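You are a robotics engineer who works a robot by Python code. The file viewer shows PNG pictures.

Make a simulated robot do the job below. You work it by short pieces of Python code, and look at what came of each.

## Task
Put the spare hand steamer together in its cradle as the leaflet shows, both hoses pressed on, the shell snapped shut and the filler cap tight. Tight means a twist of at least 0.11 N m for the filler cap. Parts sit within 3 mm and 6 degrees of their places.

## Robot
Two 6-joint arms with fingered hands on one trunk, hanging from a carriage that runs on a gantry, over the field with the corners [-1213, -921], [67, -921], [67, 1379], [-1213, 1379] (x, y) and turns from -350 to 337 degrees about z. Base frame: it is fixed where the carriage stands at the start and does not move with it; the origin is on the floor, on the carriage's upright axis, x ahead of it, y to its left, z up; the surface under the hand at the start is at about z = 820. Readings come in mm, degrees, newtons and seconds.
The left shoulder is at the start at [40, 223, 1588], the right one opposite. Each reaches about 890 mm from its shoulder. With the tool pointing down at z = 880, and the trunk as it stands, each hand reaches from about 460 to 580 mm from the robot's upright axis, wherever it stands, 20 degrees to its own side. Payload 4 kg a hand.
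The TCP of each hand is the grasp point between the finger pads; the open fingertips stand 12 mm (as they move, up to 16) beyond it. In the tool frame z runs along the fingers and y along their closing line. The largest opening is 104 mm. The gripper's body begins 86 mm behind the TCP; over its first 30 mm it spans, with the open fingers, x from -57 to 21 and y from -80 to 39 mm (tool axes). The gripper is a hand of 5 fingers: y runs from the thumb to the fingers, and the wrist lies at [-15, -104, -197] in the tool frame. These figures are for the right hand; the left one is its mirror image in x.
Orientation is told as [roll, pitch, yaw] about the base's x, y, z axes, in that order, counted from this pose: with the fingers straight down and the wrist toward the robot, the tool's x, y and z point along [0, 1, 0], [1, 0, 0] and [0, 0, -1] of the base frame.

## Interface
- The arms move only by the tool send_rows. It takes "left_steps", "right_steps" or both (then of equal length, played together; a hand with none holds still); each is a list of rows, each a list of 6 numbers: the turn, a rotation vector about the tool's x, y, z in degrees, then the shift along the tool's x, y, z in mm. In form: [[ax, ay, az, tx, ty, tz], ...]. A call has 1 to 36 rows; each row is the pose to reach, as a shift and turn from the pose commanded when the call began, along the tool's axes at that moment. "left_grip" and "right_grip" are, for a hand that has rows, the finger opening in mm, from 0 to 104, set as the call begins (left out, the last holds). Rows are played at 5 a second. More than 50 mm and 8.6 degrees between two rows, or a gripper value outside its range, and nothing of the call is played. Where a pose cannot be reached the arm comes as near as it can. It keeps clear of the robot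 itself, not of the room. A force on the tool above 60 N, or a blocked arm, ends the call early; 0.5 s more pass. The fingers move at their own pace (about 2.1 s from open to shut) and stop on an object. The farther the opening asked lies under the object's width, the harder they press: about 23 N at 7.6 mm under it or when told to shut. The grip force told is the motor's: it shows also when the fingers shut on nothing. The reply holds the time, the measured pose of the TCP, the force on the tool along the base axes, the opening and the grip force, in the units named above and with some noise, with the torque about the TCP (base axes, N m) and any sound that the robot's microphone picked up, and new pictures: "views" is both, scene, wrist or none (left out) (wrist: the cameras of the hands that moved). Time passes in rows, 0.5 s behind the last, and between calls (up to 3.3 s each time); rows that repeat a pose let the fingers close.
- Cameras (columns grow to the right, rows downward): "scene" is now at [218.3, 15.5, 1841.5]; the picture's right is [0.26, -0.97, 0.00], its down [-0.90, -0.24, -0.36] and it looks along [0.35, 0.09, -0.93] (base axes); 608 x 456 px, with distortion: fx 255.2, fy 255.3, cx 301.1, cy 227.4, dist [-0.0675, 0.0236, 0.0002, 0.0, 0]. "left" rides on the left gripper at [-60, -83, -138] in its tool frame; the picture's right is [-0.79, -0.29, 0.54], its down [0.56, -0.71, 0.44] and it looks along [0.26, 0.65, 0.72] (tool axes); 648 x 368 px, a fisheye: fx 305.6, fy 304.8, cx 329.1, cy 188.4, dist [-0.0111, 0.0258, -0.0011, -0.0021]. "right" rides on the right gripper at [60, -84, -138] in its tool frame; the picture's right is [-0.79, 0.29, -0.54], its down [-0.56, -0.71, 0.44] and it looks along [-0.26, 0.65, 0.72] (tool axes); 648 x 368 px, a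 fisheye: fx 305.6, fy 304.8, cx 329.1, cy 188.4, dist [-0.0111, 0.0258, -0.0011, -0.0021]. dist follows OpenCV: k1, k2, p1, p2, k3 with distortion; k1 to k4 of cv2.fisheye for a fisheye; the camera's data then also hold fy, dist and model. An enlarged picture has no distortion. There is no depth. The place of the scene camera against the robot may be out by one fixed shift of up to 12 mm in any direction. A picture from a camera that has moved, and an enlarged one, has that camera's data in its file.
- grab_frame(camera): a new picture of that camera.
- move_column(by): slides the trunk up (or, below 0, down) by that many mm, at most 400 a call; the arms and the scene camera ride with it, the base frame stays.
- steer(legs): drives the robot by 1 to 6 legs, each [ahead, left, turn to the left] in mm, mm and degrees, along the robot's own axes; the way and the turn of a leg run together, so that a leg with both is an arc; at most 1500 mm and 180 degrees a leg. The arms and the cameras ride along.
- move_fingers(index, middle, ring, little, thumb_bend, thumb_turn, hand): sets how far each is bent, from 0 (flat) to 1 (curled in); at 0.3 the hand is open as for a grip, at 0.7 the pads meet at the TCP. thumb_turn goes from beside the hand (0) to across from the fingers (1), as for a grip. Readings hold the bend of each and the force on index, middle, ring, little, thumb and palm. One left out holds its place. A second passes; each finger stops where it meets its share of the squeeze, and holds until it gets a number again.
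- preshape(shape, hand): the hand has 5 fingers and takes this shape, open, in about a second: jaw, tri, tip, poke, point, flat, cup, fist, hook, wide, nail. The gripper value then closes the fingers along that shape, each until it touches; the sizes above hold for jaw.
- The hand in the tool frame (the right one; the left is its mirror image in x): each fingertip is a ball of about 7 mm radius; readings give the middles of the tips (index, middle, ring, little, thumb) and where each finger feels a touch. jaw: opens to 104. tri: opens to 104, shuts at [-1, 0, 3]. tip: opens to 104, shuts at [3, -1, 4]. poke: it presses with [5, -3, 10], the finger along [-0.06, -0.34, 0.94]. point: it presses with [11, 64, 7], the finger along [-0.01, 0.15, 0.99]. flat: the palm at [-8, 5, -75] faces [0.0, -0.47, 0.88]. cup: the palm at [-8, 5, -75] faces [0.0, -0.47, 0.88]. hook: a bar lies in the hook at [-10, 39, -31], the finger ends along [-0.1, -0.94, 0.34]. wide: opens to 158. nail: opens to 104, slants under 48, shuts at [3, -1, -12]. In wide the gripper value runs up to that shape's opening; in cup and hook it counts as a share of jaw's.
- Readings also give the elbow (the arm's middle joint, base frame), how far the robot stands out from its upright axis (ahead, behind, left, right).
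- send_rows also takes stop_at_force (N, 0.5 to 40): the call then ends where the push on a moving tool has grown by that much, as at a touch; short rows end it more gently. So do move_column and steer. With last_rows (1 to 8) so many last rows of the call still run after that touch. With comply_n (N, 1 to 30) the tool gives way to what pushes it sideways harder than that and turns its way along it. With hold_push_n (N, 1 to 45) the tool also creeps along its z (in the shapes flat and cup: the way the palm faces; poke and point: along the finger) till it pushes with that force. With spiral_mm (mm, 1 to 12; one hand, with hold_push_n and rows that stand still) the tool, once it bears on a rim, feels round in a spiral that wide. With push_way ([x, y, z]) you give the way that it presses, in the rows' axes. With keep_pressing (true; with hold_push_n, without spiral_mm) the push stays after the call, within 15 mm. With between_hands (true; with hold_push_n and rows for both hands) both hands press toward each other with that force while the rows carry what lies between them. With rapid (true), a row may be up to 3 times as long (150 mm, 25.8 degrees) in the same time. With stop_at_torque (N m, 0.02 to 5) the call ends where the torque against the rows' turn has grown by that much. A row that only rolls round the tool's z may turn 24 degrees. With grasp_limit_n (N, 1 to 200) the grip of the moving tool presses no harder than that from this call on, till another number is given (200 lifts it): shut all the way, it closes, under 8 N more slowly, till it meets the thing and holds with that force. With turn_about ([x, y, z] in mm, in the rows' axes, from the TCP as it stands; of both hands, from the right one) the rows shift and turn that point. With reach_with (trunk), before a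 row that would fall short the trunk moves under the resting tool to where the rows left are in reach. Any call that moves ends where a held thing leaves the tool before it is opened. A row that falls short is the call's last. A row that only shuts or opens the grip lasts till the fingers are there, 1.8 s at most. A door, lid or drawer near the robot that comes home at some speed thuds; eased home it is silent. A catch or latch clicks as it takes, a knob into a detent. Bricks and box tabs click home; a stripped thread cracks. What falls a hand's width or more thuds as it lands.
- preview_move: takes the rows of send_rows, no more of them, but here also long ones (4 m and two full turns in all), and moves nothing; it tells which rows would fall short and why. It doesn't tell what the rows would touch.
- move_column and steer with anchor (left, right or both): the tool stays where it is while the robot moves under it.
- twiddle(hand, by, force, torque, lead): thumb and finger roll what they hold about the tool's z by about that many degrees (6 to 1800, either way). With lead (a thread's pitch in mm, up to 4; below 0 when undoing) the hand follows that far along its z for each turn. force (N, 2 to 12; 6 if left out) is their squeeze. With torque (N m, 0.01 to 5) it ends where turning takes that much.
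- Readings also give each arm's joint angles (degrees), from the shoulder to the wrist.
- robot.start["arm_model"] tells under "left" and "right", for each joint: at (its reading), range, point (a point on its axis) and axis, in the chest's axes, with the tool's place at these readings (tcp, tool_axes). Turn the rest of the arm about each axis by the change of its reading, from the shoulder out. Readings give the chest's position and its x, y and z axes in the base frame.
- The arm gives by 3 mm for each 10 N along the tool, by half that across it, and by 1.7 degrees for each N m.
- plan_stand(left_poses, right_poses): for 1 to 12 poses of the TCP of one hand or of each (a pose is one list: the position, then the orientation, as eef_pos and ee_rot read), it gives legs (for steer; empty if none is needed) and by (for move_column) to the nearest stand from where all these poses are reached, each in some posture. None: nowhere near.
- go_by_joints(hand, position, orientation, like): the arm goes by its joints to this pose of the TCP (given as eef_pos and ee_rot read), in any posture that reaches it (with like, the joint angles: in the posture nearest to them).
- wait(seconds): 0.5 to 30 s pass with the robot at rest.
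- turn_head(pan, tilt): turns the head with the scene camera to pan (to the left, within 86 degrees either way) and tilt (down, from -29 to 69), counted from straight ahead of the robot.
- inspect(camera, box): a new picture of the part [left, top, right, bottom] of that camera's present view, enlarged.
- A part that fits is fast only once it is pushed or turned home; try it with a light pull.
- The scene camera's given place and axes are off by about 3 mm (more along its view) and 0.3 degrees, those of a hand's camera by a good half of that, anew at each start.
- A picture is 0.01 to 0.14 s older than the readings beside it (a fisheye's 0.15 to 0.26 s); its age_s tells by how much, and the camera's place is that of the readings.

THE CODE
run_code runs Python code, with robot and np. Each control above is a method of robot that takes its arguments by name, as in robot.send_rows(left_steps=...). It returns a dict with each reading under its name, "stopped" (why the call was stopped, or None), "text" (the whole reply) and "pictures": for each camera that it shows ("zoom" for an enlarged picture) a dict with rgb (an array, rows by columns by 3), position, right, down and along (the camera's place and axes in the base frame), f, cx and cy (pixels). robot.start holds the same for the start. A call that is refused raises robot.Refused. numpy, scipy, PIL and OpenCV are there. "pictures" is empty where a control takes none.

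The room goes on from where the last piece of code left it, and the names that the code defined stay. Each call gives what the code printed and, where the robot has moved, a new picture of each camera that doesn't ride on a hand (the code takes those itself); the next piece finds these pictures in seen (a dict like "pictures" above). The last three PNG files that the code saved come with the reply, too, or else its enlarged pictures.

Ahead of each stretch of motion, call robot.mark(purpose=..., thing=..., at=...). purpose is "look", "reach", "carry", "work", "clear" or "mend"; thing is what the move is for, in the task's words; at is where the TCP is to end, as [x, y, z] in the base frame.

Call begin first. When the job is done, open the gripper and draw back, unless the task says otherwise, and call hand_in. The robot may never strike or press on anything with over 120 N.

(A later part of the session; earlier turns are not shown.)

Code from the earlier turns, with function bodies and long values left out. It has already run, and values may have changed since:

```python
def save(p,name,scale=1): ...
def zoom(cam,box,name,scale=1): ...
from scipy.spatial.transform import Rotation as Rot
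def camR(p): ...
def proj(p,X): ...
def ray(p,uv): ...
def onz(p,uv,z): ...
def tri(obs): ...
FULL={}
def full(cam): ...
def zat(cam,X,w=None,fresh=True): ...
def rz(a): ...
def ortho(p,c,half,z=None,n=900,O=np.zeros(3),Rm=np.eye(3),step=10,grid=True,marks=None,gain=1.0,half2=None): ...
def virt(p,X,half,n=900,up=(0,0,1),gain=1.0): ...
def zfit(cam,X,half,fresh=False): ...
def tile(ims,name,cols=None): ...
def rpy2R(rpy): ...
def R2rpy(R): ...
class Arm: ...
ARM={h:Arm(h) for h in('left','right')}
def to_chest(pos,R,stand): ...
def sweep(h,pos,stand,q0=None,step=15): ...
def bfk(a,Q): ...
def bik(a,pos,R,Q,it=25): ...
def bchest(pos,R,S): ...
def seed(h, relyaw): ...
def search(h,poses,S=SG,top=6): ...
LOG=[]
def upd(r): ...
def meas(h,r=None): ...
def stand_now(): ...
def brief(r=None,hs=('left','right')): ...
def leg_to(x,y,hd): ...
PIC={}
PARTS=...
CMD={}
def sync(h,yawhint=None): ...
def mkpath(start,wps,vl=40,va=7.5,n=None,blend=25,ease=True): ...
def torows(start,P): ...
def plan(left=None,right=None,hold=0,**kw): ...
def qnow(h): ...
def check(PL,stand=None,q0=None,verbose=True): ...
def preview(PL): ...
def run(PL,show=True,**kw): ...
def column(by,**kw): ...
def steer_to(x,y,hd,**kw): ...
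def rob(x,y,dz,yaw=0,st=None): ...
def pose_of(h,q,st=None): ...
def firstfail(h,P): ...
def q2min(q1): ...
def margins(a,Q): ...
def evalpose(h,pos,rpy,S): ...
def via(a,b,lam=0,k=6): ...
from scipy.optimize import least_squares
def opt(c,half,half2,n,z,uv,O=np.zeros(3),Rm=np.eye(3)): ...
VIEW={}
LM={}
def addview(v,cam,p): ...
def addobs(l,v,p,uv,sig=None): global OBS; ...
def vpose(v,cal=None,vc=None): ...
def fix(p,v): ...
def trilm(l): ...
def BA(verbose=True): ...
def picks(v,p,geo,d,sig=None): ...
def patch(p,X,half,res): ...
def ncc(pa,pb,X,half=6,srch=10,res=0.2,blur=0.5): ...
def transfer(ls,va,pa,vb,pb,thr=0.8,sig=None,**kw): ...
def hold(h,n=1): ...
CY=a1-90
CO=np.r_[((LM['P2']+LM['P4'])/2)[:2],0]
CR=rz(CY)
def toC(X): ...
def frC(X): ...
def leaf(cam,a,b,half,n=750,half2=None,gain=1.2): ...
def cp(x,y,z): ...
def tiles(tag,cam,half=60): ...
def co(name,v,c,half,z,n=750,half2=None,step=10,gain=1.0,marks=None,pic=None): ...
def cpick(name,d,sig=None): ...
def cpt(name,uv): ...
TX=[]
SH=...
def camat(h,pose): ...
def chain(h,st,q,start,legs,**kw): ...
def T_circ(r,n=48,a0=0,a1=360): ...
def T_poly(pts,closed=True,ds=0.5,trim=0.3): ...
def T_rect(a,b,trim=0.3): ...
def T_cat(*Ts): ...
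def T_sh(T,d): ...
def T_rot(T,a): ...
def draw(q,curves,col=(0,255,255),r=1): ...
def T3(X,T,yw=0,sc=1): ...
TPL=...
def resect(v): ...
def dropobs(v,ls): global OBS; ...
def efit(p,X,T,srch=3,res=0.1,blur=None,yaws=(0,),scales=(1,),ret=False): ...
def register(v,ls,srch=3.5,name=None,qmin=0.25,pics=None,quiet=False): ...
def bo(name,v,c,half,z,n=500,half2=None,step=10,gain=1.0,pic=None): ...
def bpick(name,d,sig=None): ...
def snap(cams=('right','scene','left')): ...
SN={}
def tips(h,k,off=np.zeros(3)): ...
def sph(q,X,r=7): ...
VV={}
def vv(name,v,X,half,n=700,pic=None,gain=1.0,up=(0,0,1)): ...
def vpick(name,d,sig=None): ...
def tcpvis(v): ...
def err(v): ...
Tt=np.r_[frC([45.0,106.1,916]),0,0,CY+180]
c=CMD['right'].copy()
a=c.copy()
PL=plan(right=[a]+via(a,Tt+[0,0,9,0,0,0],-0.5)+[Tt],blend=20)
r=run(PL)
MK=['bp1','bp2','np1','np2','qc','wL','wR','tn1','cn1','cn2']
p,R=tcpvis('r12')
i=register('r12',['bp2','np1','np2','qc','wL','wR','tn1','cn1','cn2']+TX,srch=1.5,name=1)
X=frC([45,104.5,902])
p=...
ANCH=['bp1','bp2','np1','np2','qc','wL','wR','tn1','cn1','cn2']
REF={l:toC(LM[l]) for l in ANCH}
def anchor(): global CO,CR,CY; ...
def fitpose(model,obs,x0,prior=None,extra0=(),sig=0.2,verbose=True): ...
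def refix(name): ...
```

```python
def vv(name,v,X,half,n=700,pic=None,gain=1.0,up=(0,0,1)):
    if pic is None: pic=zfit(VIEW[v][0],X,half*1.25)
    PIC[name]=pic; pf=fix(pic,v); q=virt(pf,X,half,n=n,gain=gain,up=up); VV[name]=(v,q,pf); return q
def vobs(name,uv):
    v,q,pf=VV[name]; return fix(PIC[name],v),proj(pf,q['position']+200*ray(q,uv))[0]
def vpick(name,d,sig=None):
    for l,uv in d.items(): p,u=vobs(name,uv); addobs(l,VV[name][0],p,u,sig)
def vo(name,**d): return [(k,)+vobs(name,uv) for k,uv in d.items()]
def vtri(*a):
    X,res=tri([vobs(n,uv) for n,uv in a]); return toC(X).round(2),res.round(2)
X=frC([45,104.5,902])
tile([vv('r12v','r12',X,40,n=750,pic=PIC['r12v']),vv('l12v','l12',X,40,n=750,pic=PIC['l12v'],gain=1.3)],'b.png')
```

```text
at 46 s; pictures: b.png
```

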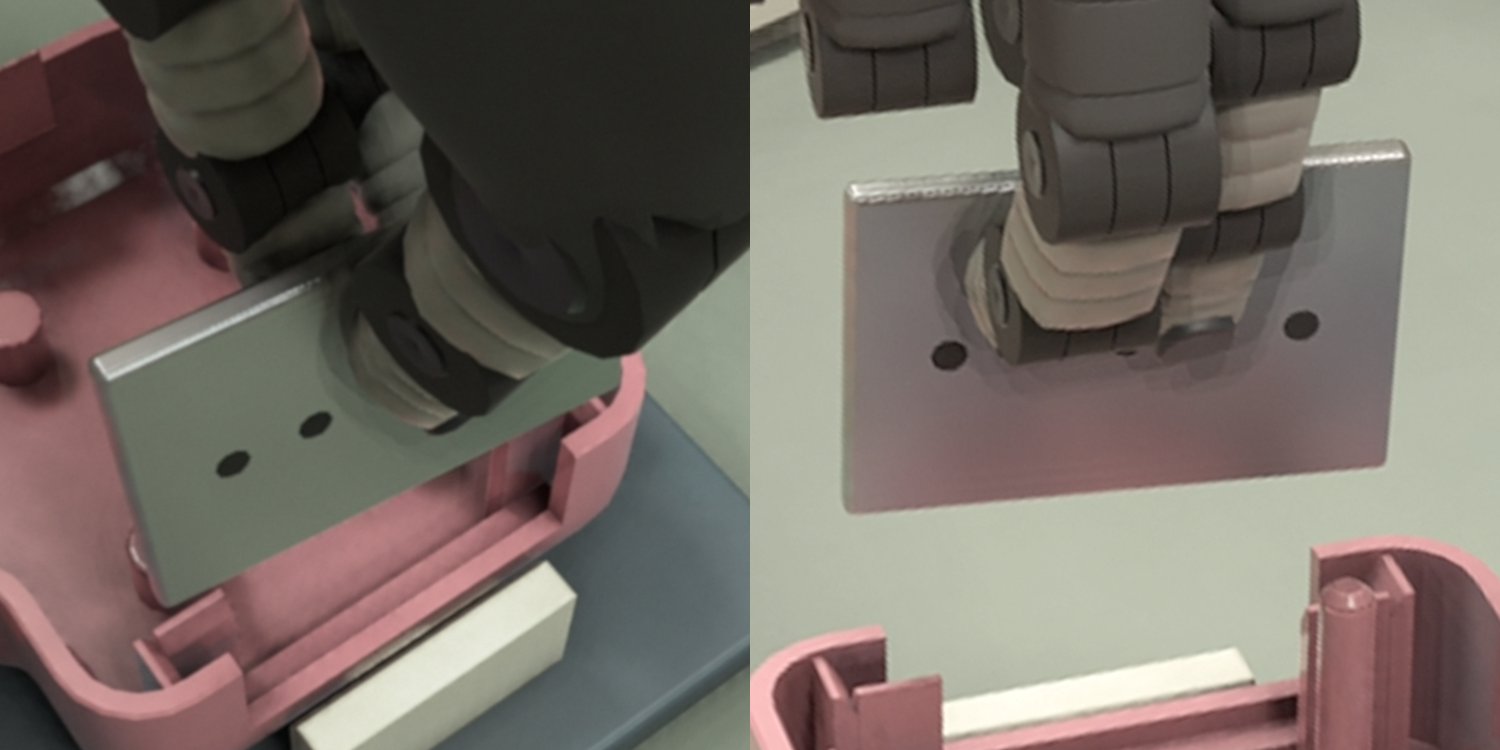

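```python
def plate(e):
    L,H,t,s,hz=e
    return dict(tn=(0,-L/2,H),th=(0,L/2,H),fbn=(t/2,-L/2,0),fbh=(t/2,L/2,0),bbn=(-t/2,-L/2,0),bbh=(-t/2,L/2,0),f2=(t/2,-2*s,hz),f1=(t/2,-s,hz),b2=(-t/2,-2*s,hz),bp2=(-t/2,2*s,hz),bc=(0,0,0),tc=(0,0,H))
obs=vo('r12v',tn=(96,367),fbn=(170,604),fbh=(623,386),f2=(233,464),f1=(316,424))+vo('l12v',th=(97,187),tn=(659,144),bbh=(103,514),bbn=(636,464),bp2=(199,355),b2=(552,325))
x,M=fitpose(plate,obs,[45,105,880,0,0,0],prior=[10]*6+[1,3,0.3,1,3],extra0=[59.3,41,3.6,9.3,24])
print(M['bc'],M['tc'],toC(tcpvis('r12')[0]))
```

```text
pose [ 49.21 104.15 886.08   0.97  -4.1   -7.15  58.74  41.07   4.09   9.47  20.04] sd [0.14 0.08 0.19 0.14 0.34 0.22 0.16 0.25 0.26 0.06 0.21] res [0.55 0.6  0.11 0.26 0.24 0.19 0.85 0.22 0.36 0.03 0.37]
[ 49.21 104.15 886.08] [ 46.21 103.83 927.04] [ 43.49 106.22 918.63]
at 46 s; pictures: none, as the robot has not moved
```

```python
def corr(h,v,x,xt):
    """commanded pose that takes the held part from pose x to pose xt (cradle frame: xyz + rx,ry,rz)"""
    k=int(v[1:]); c=SN[k]['cmd'][h]; p,_=tcpvis(v)
    dR=CR@Rot.from_euler('xyz',xt[3:6],degrees=True).as_matrix()@Rot.from_euler('xyz',x[3:6],degrees=True).as_matrix().T@CR.T
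    pn=frC(xt[:3])+dR@(p-frC(x[:3])); rpy=R2rpy(dR@rpy2R(c[3:])); rpy[2]+=360*np.round((c[5]-rpy[2])/360)
    return np.r_[c[:3]+pn-p,rpy]
T=corr('right','r12',x,[46.9,105.2,873.5,0,0,0]); print(T,CMD['right'])
PL=plan(right=T,vl=6,va=3); check(PL); r=run(PL)
k=snap()
register('r13',['bp2','np1','np2','qc','wL','wR','tn1']+TX,srch=3,qmin=0.1); register('l13',MK,srch=4)
X=frC([46,105,890])
tile([vv('r13v','r13',X,40,n=750),vv('l13v','l13',X,40,n=750,gain=1.3)],'b.png')
```

```text
[520.54 311.04 903.74   0.46  -4.19 168.17] [520.42 310.15 916.     0.     0.   161.07]
right rows 5 margins [ 84.  42.  34. 109.  16.  56.] err 0.0 maxdq 5 qend [  24.   19.   54.   54.  -99. -116.] elbow [ 414.  108. 1212.] wrist [ 640.  303. 1093.]
t 47.1 stopped: None | base [21.1, 77.6, 63.3] chest [24.4, 79.8, 1496.7]
  right [521.0, 311.4, 903.6] [0.3, -4.3, 168.0] F [-0.5, 0.4, 0.3] T [0.03, -0.01, -0.06] open 0.0 grip 22.8 q [23.8, 19.1, 0.0, 54.5, 54.5, -98.9, -116.1]
  + right_touch [[6.4, 1.6, 4.6], [-9.7, -1.5, 2.3], None, None, [-0.4, -3.6, 2.8]]
  + right joints allow a turn about the tool's z of [280.0, -50.0]
   meas-cmd right [ 0.5  0.4 -0.1]
snap 13
r13 corr [ 0.14  0.46 -0.94  0.01 -0.01  0.13] err bp2 0.04 np1 0.17 np2 0.05 qc 0.05 wL 0.15 wR 0.04 tn1 0.08 TX0 0.09 TX1 0.03 TX2 0.04 TX3 0.05 TX4 0.11 | dropped []
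l13 corr [-0.54  1.82  0.69  0.08 -0.03 -0.02] err bp1 0.12 np1 0.14 np2 0.06 qc 0.12 tn1 0.06 cn1 0.08 cn2 0.03 | dropped ['bp2', 'wL', 'wR']
at 47 s; pictures: scene, b.png
```

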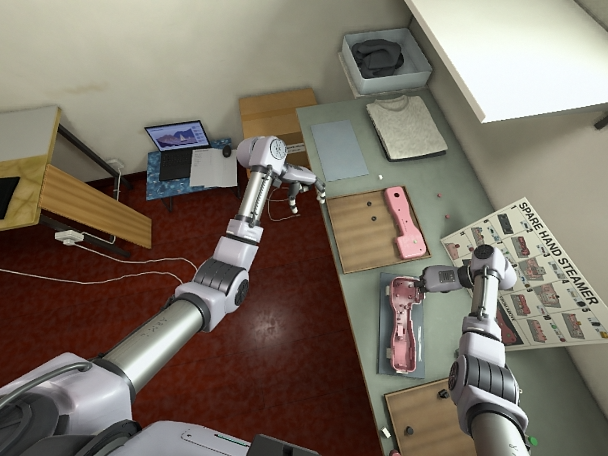

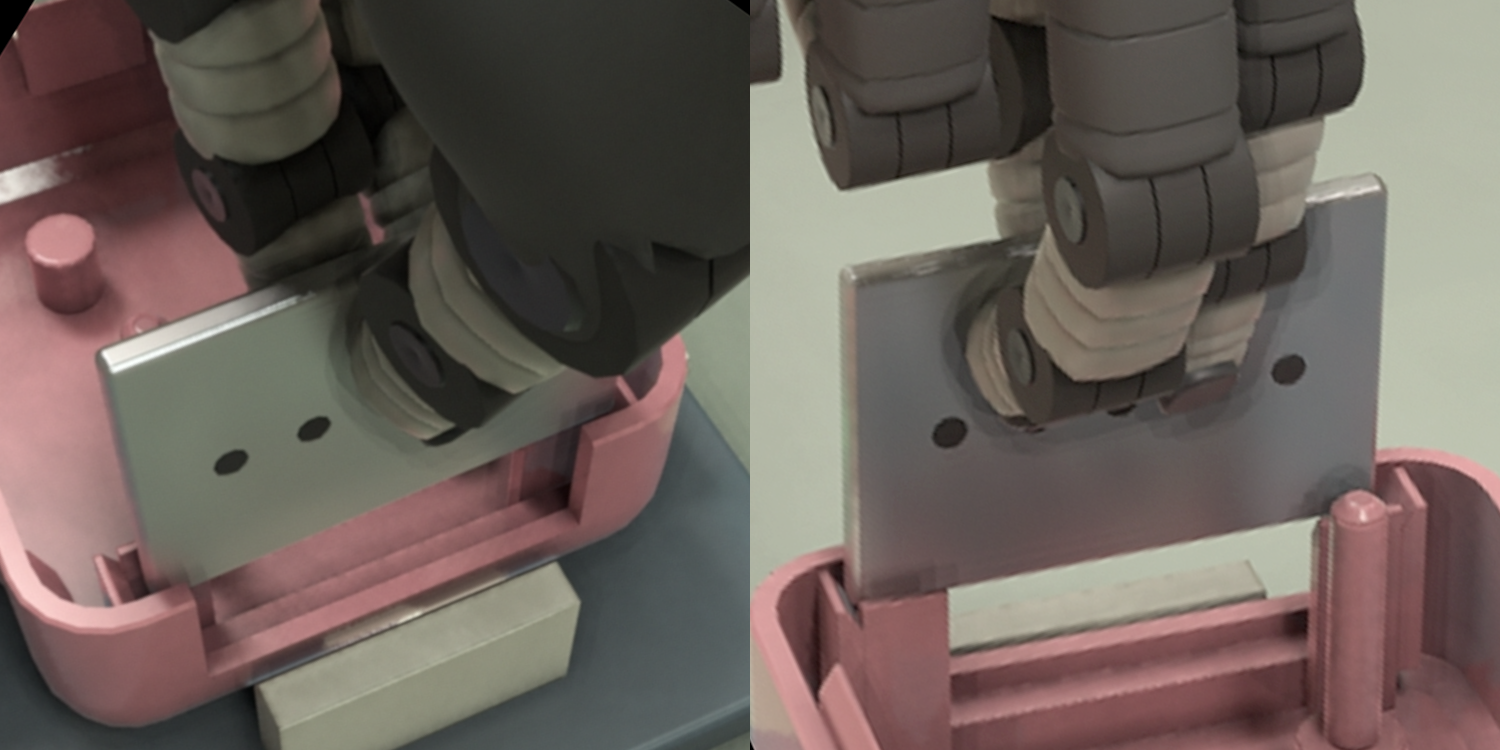

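```python
obs=vo('r13v',tn=(103,361),f2=(231,461),f1=(314,428))+vo('l13v',th=(95,273),tn=(633,178),bbh=(107,601),bp2=(200,431),b2=(539,369))
x,M=fitpose(plate,obs,[46,105,872,0,0,0],prior=[10]*6+[.3,.5,0.3,.1,.5],extra0=[59,41,3.9,9.45,20.2])
print(M['bc'],M['tc'],toC(tcpvis('r13')[0]),err('r13'))
```

```text
pose [ 46.58 106.25 868.2    0.35  -1.1    1.22  59.11  40.89   4.04   9.48  20.02] sd [0.32 0.18 0.29 0.28 0.61 0.5  0.18 0.29 0.26 0.06 0.27] res [0.31 0.1  0.13 0.06 0.37 0.06 0.03 0.22]
[ 46.58 106.25 868.2 ] [ 45.8  105.98 909.08] [ 43.75 107.2  903.02] [-0.94  0.55 -0.72]
at 47 s; pictures: none, as the robot has not moved
```

```python
def down(h,T,z1,step=2.5,F=5,**kw):
    n=int(np.ceil(abs(T[2]-z1)/step)); P=np.array([np.r_[T[:2],z,T[3:]] for z in np.linspace(T[2],z1,n+1)])
    return run({h:P},stop_at_force=F,**kw)
T=corr('right','r13',x,[47.0,105.4,867,0,-0.3,0.4]); print(T)
r=down('right',T,T[2]-24,step=3,F=6); print(r['right_fingertips'])
k=snap()
register('r14',['bp2','np1','np2','qc','wL','wR','tn1']+TX,srch=3,qmin=0.1); register('l14',MK,srch=4)
X=frC([46,105,872])
tile([vv('r14v','r14',X,40,n=750),vv('l14v','l14',X,40,n=750,gain=1.3)],'b.png'); print(toC(tcpvis('r14')[0]))
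```

```text
[521.21 310.19 902.57   0.73  -5.02 167.33]
t 49.4 stopped: stopped in row 9 (right hand): the force on the tool changed by as much as was asked; the commanded pose now lies on the row's line, as far along as the tool got | base [21.1, 77.7, 63.3] chest [24.6, 79.9, 1496.6]
  right [521.5, 311.0, 885.2] [0.6, -5.1, 167.2] F [-0.3, -0.1, 2.4] T [-0.01, -0.01, -0.02] open 0.0 grip 23.3 q [27.1, 18.5, 0.0, 45.1, 53.5, -95.6, -120.4]
  + right_touch [[6.0, 0.8, 3.4], [-10.0, -1.4, 1.8], None, None, [0.0, -4.0, 2.9]]
  + right joints allow a turn about the tool's z of [280.0, -20.0]
  + stopped in row 9 (right hand) the force on the tool changed by as much as was asked; the commanded pose now lies on the row's line, as far along as the tool got
   meas-cmd right [0. 0. 0.]
[[5.9, 4.2, 4.2], [-9.8, 3.8, 3.2], [-26.6, -4.1, -65.8], [-43.1, -7.7, -69.7], [-0.3, -7.9, 2.5]]
snap 14
r14 corr [ 0.47 -1.12 -0.78  0.09  0.01  0.2 ] err bp2 0.30 np1 0.40 np2 0.22 qc 0.54 wL 0.14 wR 0.45 tn1 0.44 TX0 0.22 TX1 0.18 TX2 0.14 TX3 0.04 TX4 0.08 | dropped []
l14 corr [-0.39  1.74  0.44  0.13 -0.04 -0.22] err bp1 0.13 np1 0.23 np2 0.10 qc 0.08 tn1 0.13 cn1 0.41 cn2 0.38 | dropped ['bp2', 'wL', 'wR']
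[ 44.44 106.48 884.97]
at 49 s; pictures: scene, b.png
```

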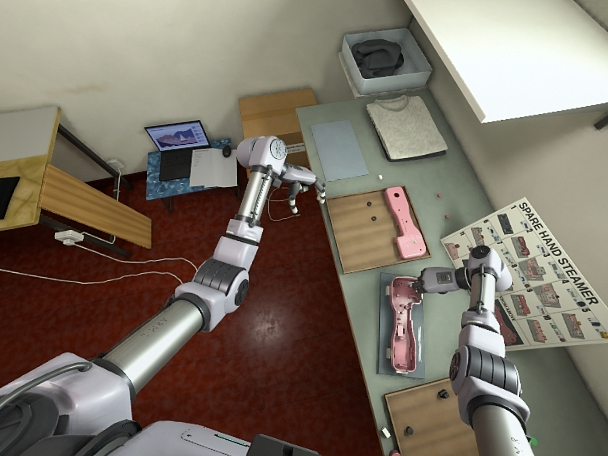

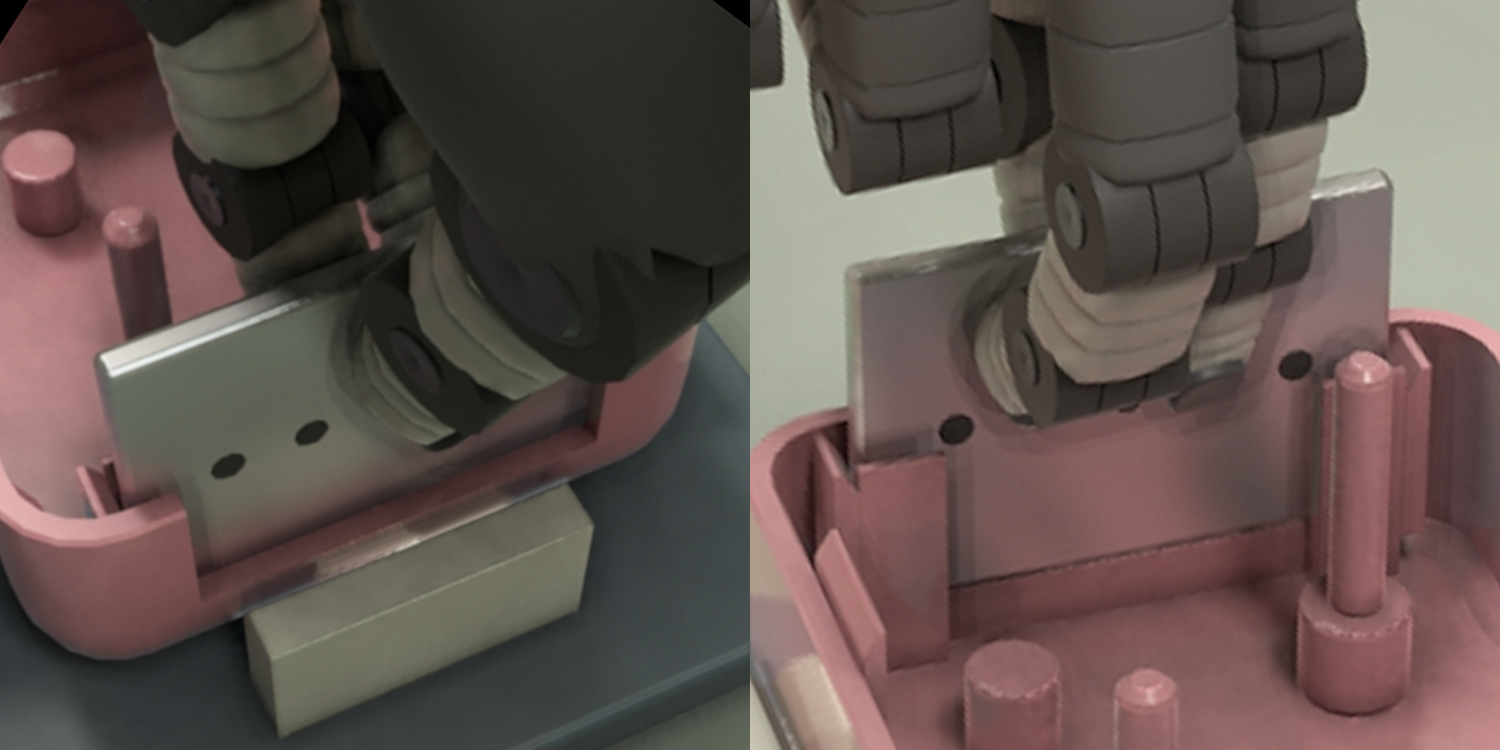

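```python
def bestpath(h,pre,b,post,hold=1,lams=(-0.8,-0.5,-0.25,0,0.25,0.5,0.8),first=0,**kw):
    a=pre[-1] if pre else CMD[h]; best=None; st=stand_now(); A=ARM[h]
    for lam in lams:
        PL=plan(**{h:list(pre)+via(a,b,lam)+list(post)},hold=hold,**kw); q=qnow(h); mm=999; dq=0; tot=0
        for w in PL[h]:
            p,R=to_chest(w[:3],rpy2R(w[3:]),st); q2,e=A.ik(p,R,q); d=np.abs(q2-q).max(); dq=max(dq,d); q=q2; mm=min(mm,A.margin(q).min()-e)
        sc=min(mm,12)-0.7*max(dq-10,0)-3*abs(lam)-(100 if len(PL[h])+first>36 else 0)
        if best is None or sc>best[0]: best=(sc,lam,PL)
    PL=best[2]
    if first: PL={h:np.r_[[CMD[h]]*first,PL[h]]}
    print('lam',best[1],end=' '); check(PL); return PL
def ok(PL):
    r=robot.preview_move(**{h+'_steps':torows(CMD[h],P) for h,P in PL.items()})
    assert 'every row' in r['text'],r['text'][:400]
bc=(LM['oA']+LM['oB'])/2; d=LM['oB']-LM['oA']; print(bc,np.degrees(np.arctan2(d[1],d[0])))
robot.mark(purpose='clear',thing='steam plate',at=[521,311,930])
r=run(hold('right',1),right_grip=20,show=False)
a=CMD['right'].copy(); a[2]=925
b=np.r_[bc[:2]+[2.5,0],915,0,0,-76.1]
PL=bestpath('right',[a],b,[b-[0,0,30,0,0,0]],va=8.4); ok(PL)
robot.mark(purpose='reach',thing='boiler',at=[float(bc[0]),float(bc[1]),843])
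r=run(PL,right_grip=78)
k=snap(); save(FULL['right'],'a.png',2)
register('l15',MK,srch=4); register('s15',MK)
X=frC([46,105,872]); tile([vv('l15v','l15',X,45,n=500,gain=1.3),vv('s15v','s15',X,45,n=500),vv('r15v','r15',bc,50,n=500)],'b.png')
```

```text
[633.49  77.71 844.73] -27.074409801216113
lam 0 right rows 34 margins [41. 42. 30. 91. 14. 38.] err 0.0 maxdq 13 qend [ -2.  24.  71.  -2. -97. 134.] elbow [ 374.  -27. 1180.] wrist [ 596.  176. 1082.]
Traceback (most recent call last):
  File "code51", line 21, in <module>
    PL=bestpath('right',[a],b,[b-[0,0,30,0,0,0]],va=8.4); ok(PL)
                                                          ~~^^^^
  File "code51", line 15, in ok
    assert 'every row' in r['text'],r['text'][:400]
           ^^^^^^^^^^^^^^^^^^^^^^^^
AssertionError: right hand would fall short: row 24, 25, 26, 27, 28, 29, 30, 31, 32, 33, 34 (row 24: joint 5 at its end (1 is at the shoulder); short by 3.0 mm and 134.0 degrees; another posture of the arm reaches the last pose; with reach_with the robot looks for a place from which the rows are in reach)
right fingertips at the last pose, as now bent (base frame): [[647.0, 61.0, 880.0], [630.0, 58.0, 880.0], [60
at 51 s; pictures: scene
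```

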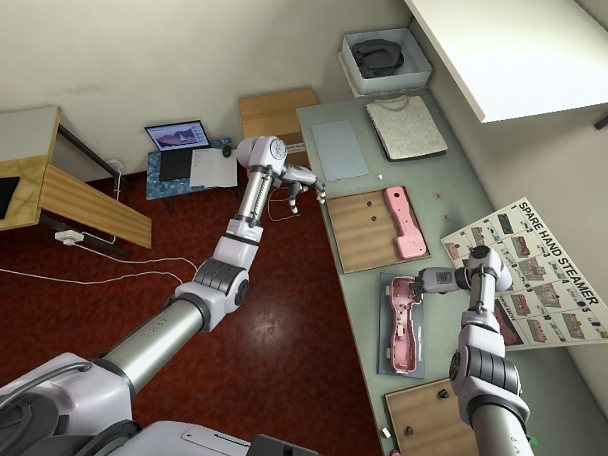

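```python
def torows(start,P):
    p0=start[:3]; Rs=rpy2R(start[3:]); out=[]; prev=np.zeros(3)
    for w in P:
        rv=Rot.from_matrix(Rs.T@rpy2R(w[3:])).as_rotvec(degrees=True); n=np.linalg.norm(rv)
        if n>20:
            alt=rv*(n-360)/n
            if np.linalg.norm(alt-prev)<np.linalg.norm(rv-prev): rv=alt
        prev=rv; out.append([float(x) for x in np.round(np.r_[rv,Rs.T@(w[:3]-p0)],3)])
    return out
ok(PL)
robot.mark(purpose='reach',thing='boiler',at=[float(bc[0]),float(bc[1]),843])
r=run(PL,right_grip=78)
k=snap(); save(FULL['right'],'a.png',2)
register('l15',MK,srch=4); register('s15',MK)
X=frC([46,105,872]); tile([vv('l15v','l15',X,45,n=500,gain=1.3),vv('s15v','s15',X,45,n=500),vv('r15v','r15',bc,50,n=500)],'b.png')
```

```text
t 58.4 stopped: None | base [21.1, 77.6, 63.3] chest [24.4, 79.9, 1496.7]
  right [635.6, 76.8, 883.1] [0.0, -0.1, -75.9] F [0.2, -0.6, -0.8] T [0.0, 0.03, 0.0] open 80.8 grip 0.1 q [-1.8, 23.6, 0.0, 71.3, -2.0, -97.0, 134.5]
  + right joints allow a turn about the tool's z of [50.0, -130.0]
   meas-cmd right [-0.4 -0.9 -1.9]
snap 15
l15 corr [-0.33  2.23  0.96  0.13 -0.08 -0.2 ] err bp1 0.08 np1 0.13 np2 0.10 qc 0.09 tn1 0.09 cn1 0.33 cn2 0.22 | dropped ['bp2', 'wL', 'wR']
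s15 corr [-0.01 -0.52 -0.01 -0.02 -0.   -0.07] err bp1 0.47 bp2 0.48 np1 0.14 np2 0.30 qc 0.39 tn1 0.32 | dropped ['wL', 'wR', 'cn1', 'cn2']
at 58 s; pictures: scene, a.png, b.png
```

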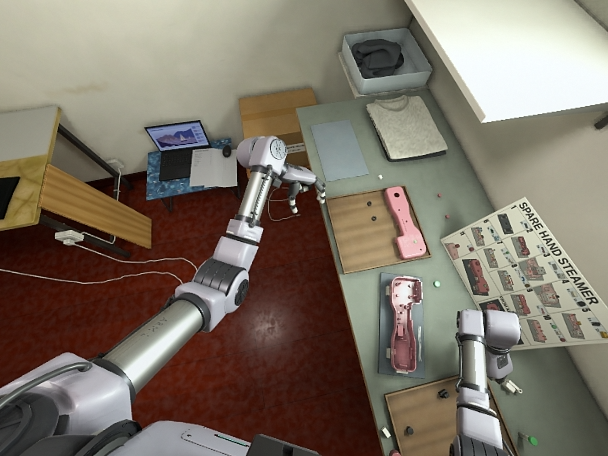

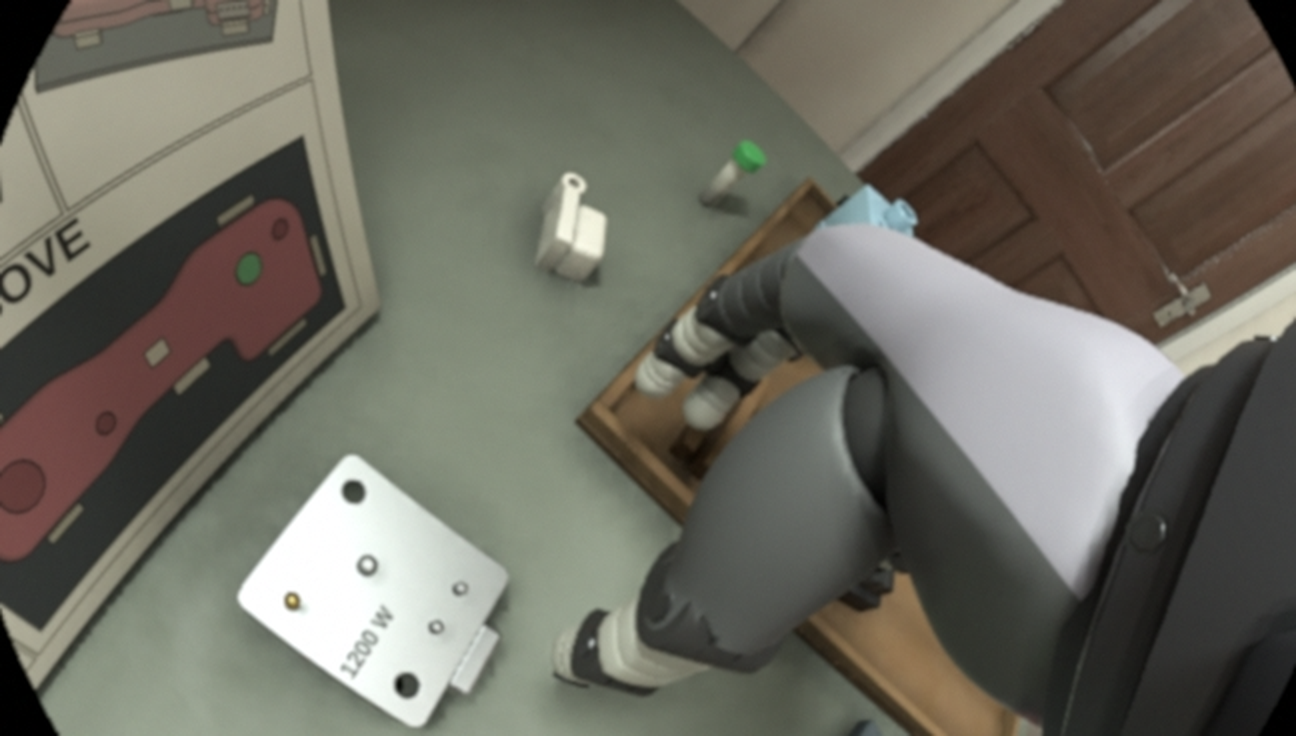

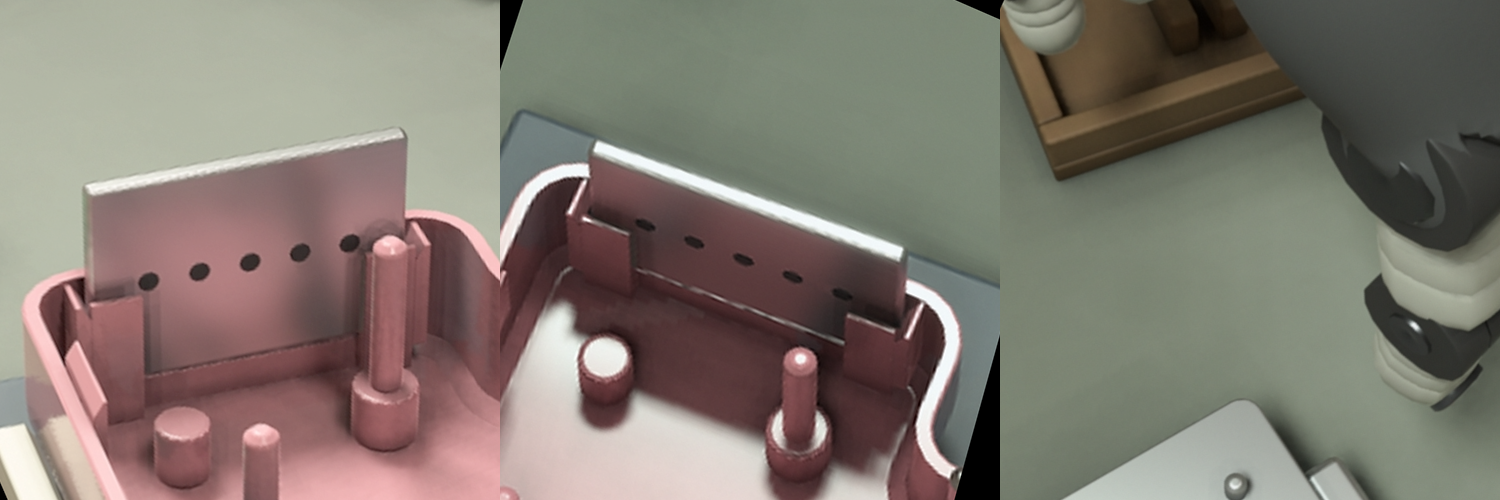

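```python
p=fix(FULL['right'],'r15'); print(p['position'],onz(p,(353/2,491/2),845),onz(p,(406/2,685/2),845))
ims=[]
for k in (11,12,13,14,15):
    q=virt(PIC['l%d_full'%k],(640,110,840),110,n=300); ims.append(q)
for k in (11,12,13,14,15):
    ims.append(ortho(PIC['s%d_full'%k],(640,110,840),110,n=300,step=50))
tile(ims,'a.png',5)
print(LOG[-1]['text'][-700:])
```

```text
[ 675.8   175.05 1025.59] [698.46 123.16 845.  ] [649.09 154.84 845.  ]
g: 80.8
right_grasp_force: 0.1
right_shape: tri
right_bend: [0.4, 0.4, 0.95, 0.96, 0.39, 0.99]
right_finger forces: [0.1, 0.0, 0.0, 0.0, 0.0, 0.0]
right_fingertips: [[10.2, 44.7, 5.3], [-10.8, 46.3, 4.3], [-26.1, -7.1, -55.0], [-42.0, -9.6, -61.6], [0.1, -46.6, 3.0]]
right_joint angles: [-1.8, 23.6, 0.0, 71.3, -2.0, -97.0, 134.5]
right_elbow: [376.0, -27.2, 1183.1]
right joints allow a turn about the tool's z of: [50.0, -130.0]
trunk travel left (down, up): [-670.0, 130.0]
robot x, y, heading: [21.1, 77.6, 63.3]
stands out: [643.0, 94.0, 283.0, 600.0]
chest position: [24.4, 79.9, 1496.7]
chest axes: [[0.4476, 0.8942, 0.0], [-0.8942, 0.4476, 0.0], [0.0, 0.0, 1.0]]
head pan, tilt: [14.9, 68.8]
at 58 s; pictures: a.png
```

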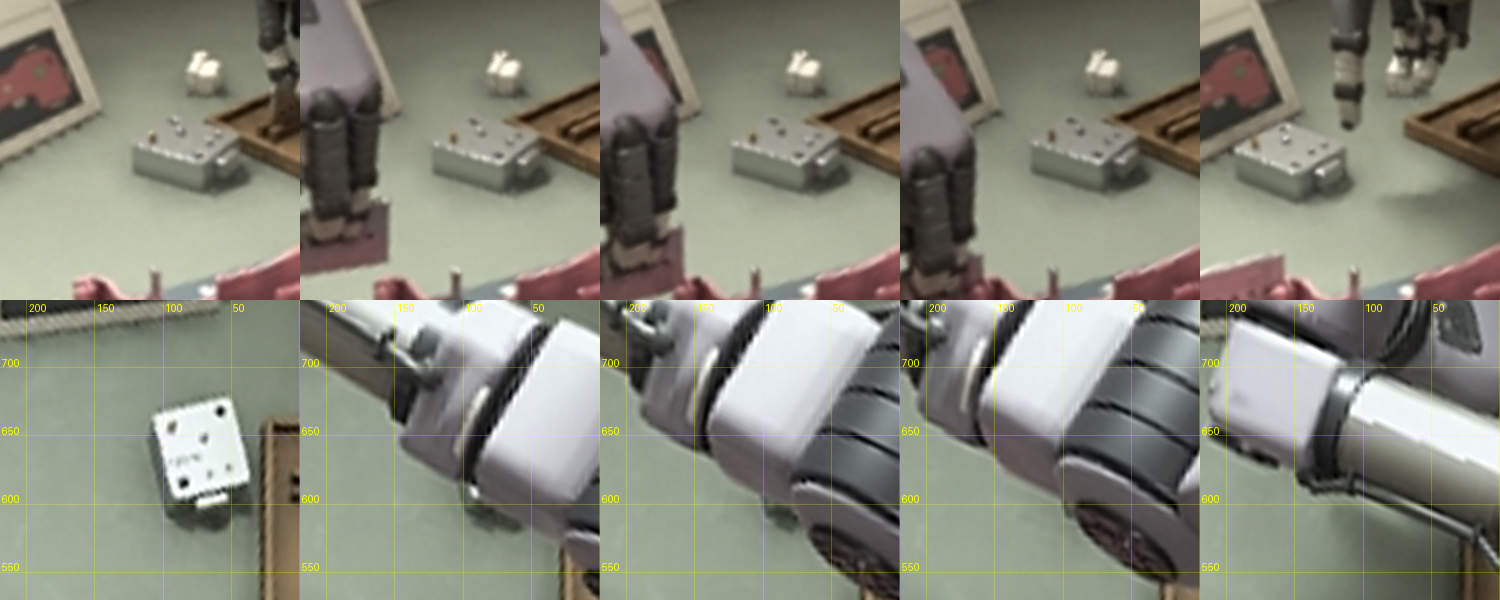

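```python
PIC['r15_boiler']=zfit('right',(674,139,845),55); p=fix(PIC['r15_boiler'],'r15')
hA,_=efit(p,np.array([649.1,154.8,844.7]),T_circ(3.8),srch=2); hB,_=efit(p,np.array([698.5,123.2,844.7]),T_circ(3.8),srch=2)
d=hB-hA; print(hA,hB,np.linalg.norm(d),np.degrees(np.arctan2(d[1],d[0])))
print('tcp by camera',tcpvis('r15')[0],CMD['right'])
a=bo('r15_boiler','r15',(674,139),48,844.7,n=750)
PIC['r15_trigger']=zfit('right',PARTS['trigger'],40); PIC['r15_filter']=zfit('right',PARTS['filter'],45)
b=ortho(fix(FULL['scene'],'s15'),(560,330,825),300,half2=520,n=1100,step=100)
tile([a],'a.png'); b.save('b.png')
```

```text
[648.75 154.69 844.7 ] [698.16 123.06 844.7 ] 58.66624034350497 -32.63136780781895
tcp by camera [636.58  77.56 885.29] [635.99  77.71 885.     0.     0.   -76.1 ]
at 58 s; pictures: a.png, b.png
```

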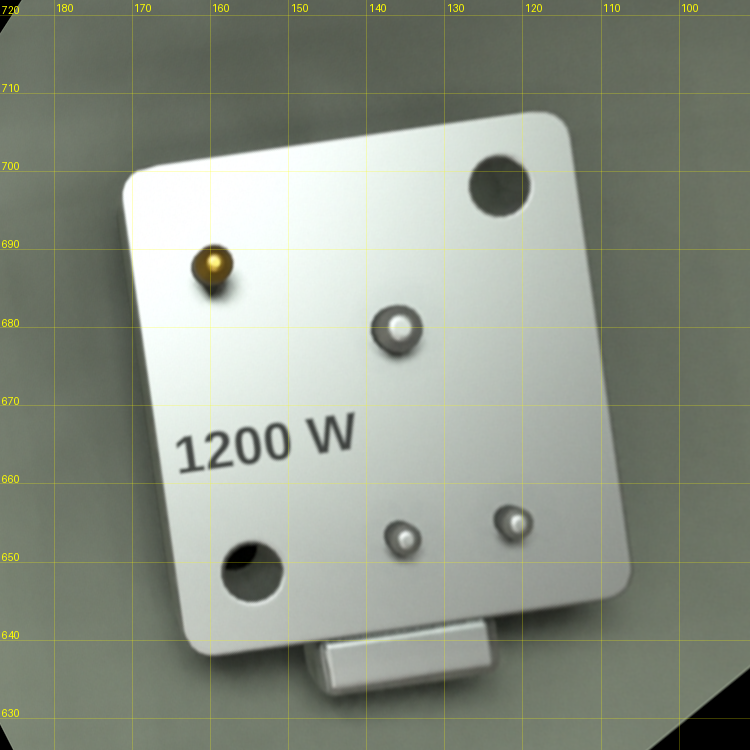

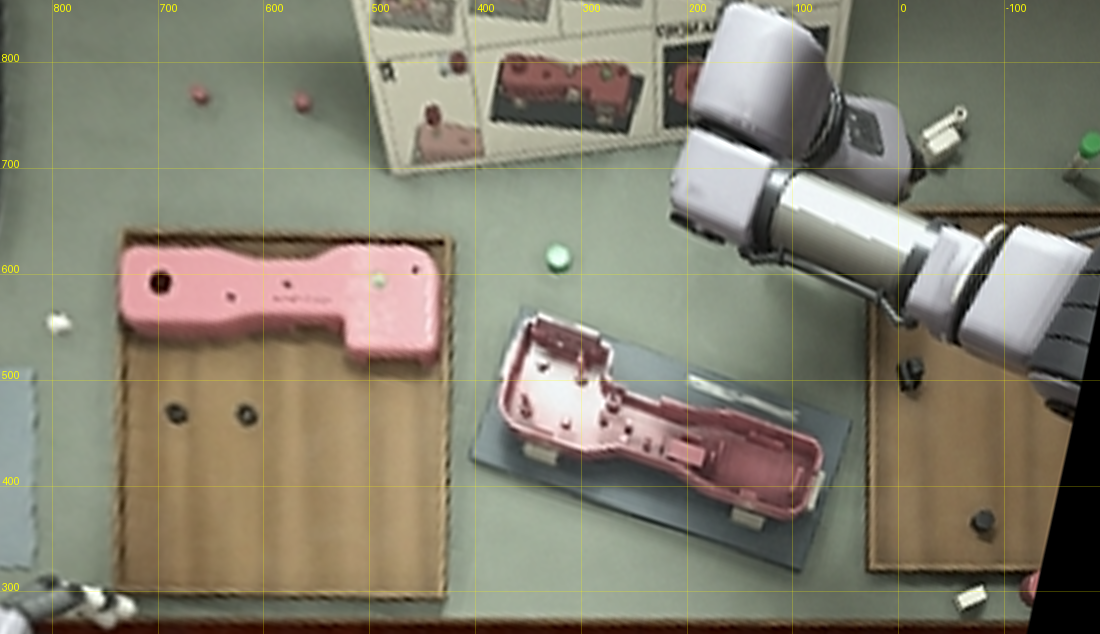

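```python
e=err('r15'); T=np.r_[np.array([673.6,139.2,843.8])-e,0,0,-81.65]
PL=plan(right=[T+[0,0,40,0,0,0],T+[0,0,25,0,0,0],T],vl=22,blend=12); check(PL); ok(PL)
robot.mark(purpose='reach',thing='boiler',at=[float(x) for x in T[:3]])
r=run(PL)
r=run(hold('right',1),right_grip=44); print(r['right_fingertips'],r['right_finger forces'])
k=snap(('right',)); PIC['r16_boiler']=zfit('right',(674,139,845),55)
bo('r16_boiler','r16',(674,139),48,845.5,n=700).save('a.png'); print(tcpvis('r16')[0])
```

```text
right rows 7 margins [ 66.  42.   9. 155.  18.  35.] err 0.0 maxdq 10 qend [ 24.  19.  29.  -9. -81. 137.] elbow [ 412.  110. 1211.] wrist [ 643.  241. 1041.]
t 60.3 stopped: None | base [21.1, 77.6, 63.3] chest [24.4, 79.8, 1496.7]
  right [672.8, 138.4, 842.9] [-0.1, -0.2, -81.5] F [0.4, -0.5, 0.1] T [0.0, 0.0, -0.01] open 80.8 grip 0.0 q [23.9, 18.6, 0.0, 29.1, -9.3, -80.9, 136.6]
  + right joints allow a turn about the tool's z of [0.0, -130.0]
   meas-cmd right [-0.2 -1.  -0.6]
t 61.8 stopped: None | base [21.1, 77.6, 63.3] chest [24.4, 79.8, 1496.7]
  right [672.6, 138.3, 842.7] [-0.1, -0.2, -81.5] F [0.0, -0.2, 0.4] T [0.01, 0.05, 0.01] open 49.6 grip 21.5 q [23.8, 18.6, 0.0, 29.1, -9.3, -80.9, 136.7]
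  + left_mean force [-0.18, 0.17, 0.1]
  + right_mean force [0.12, -0.08, 0.27]
  + right_touch [[9.6, 29.2, 3.8], [-9.8, 27.5, 3.8], None, None, [0.8, -30.1, 3.1]]
  + right joints allow a turn about the tool's z of [0.0, -130.0]
   meas-cmd right [-0.4 -1.1 -0.8]
[[8.5, 33.4, 4.3], [-10.5, 32.4, 4.3], [-26.6, -6.7, -61.5], [-41.5, -9.2, -65.8], [-0.5, -34.2, 2.9]] [9.7, 13.2, 0.0, 0.0, 22.5, 0.1]
snap 16
[673.12 137.9  844.59]
at 62 s; pictures: scene, a.png
```

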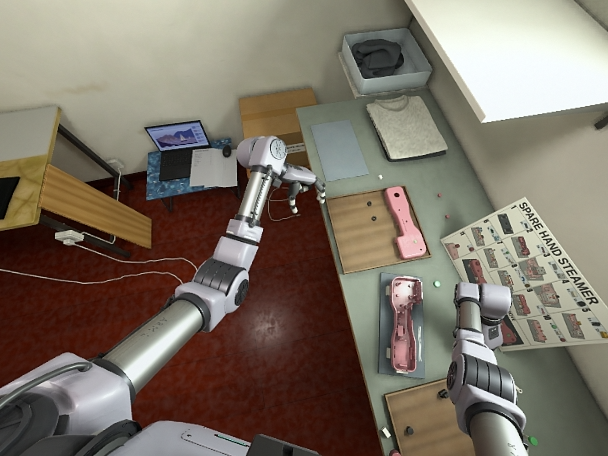

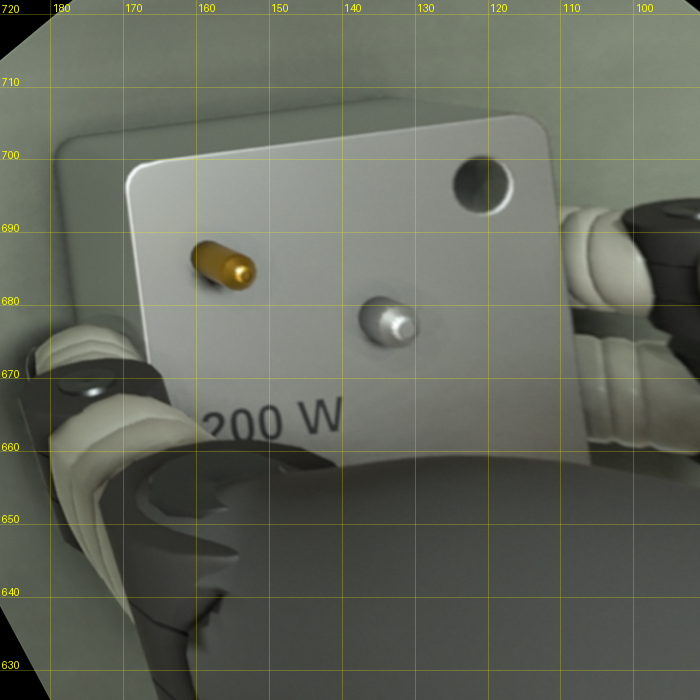

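```python
pinc=(toC(LM['bpinA'])+toC(LM['bpinB']))/2; dp=toC(LM['bpinB'])-toC(LM['bpinA']); ap=np.degrees(np.arctan2(dp[1],dp[0])); print(pinc,ap)
hc=(hA+hB)/2; ah=np.degrees(np.arctan2(*(hB-hA)[1::-1]))
def bfr(uv): return (rz(ap-ah)@(cpt('r15_boiler',uv)-hc)*58.2/58.67)[:2]
BO=dict(hA=bfr((252.5,571.5)),hB=bfr((499.5,185.5)),nip=bfr((211,266)),tp=bfr((396,329)),f1=bfr((401,539)),f2=bfr((511,522)))
print(BO,[bfr(u) for u in((122,176),(567,108),(635,592),(187,659))])
a=CMD['right'].copy(); a[2]=935
b=np.r_[frC([pinc[0]-0.5,pinc[1],930]),0,0,-81.65+(ap+CY-ah)]
PL=bestpath('right',[a],b,[b-[0,0,15,0,0,0]],va=7.5); ok(PL)
robot.mark(purpose='carry',thing='boiler',at=[float(b[0]),float(b[1]),885])
r=run(PL); print(r['right_fingertips'])
k=snap(); save(FULL['right'],'a.png',2)
register('r17',['bp2','np1','np2','qc','tn1'],srch=4,qmin=0.15); register('l17',MK,srch=4); register('s17',MK)
X=frC([3,105,900]); tile([vv('r17v','r17',X,52,n=750),vv('l17v','l17',X,52,n=750,gain=1.2),vv('s17v','s17',X,52,n=750)],'b.png',2)
```

```text
[  2.83 105.36 883.29] 139.06368373501002
{'hA': array([ 21.96, -18.99]), 'hB': array([-22.01,  19.13]), 'nip': array([-17.19, -18.6 ]), 'tp': array([-5.88,  3.49]), 'f1': array([20.6 ,  0.27]), 'f2': array([20.48, 14.4 ])} [array([-30.13, -28.13]), array([-30.51,  29.03]), array([31.55, 28.7 ]), array([ 31.75, -28.82])]
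lam 0 right rows 26 margins [ 54.  25.  17. 137.  12.  36.] err 0.0 maxdq 12 qend [-10.   7.  99.  12. -52.  -9.] elbow [ 267.  -29. 1155.] wrist [ 460.  220. 1112.]
t 67.2 stopped: None | base [21.1, 77.6, 63.3] chest [24.3, 79.8, 1496.7]
  right [479.1, 323.5, 913.6] [-0.2, 0.1, 70.9] F [-0.7, 0.4, -2.8] T [0.02, -0.04, -0.01] open 49.6 grip 17.6 q [-10.1, 7.1, 0.0, 98.6, 11.9, -51.7, -8.4]
  + right_touch [[8.9, 28.0, 4.1], [-9.8, 27.9, 3.6], None, None, [-0.5, -29.8, 2.7]]
  + right joints allow a turn about the tool's z of [180.0, -160.0]
   meas-cmd right [-0.7  0.2 -1.4]
[[8.5, 32.7, 4.2], [-10.3, 31.3, 4.2], [-27.1, -5.5, -66.6], [-42.7, -7.2, -69.8], [0.5, -35.2, 3.4]]
snap 17
r17 corr [ 0.03  1.7   1.07  0.1  -0.03 -0.04] err bp2 0.42 np1 0.11 np2 0.09 | dropped []
l17 corr [-0.31  2.42  1.18  0.14 -0.08 -0.18] err bp1 0.13 np1 0.13 np2 0.12 qc 0.06 wL 0.55 tn1 0.10 cn1 0.28 cn2 0.23 | dropped ['bp2', 'wR']
s17 corr [-0.07 -0.53  0.03 -0.03  0.   -0.03] err np1 0.48 np2 0.14 qc 0.22 | dropped ['bp1', 'bp2', 'wL', 'wR', 'tn1', 'cn1', 'cn2']
at 67 s; pictures: scene, a.png, b.png
```

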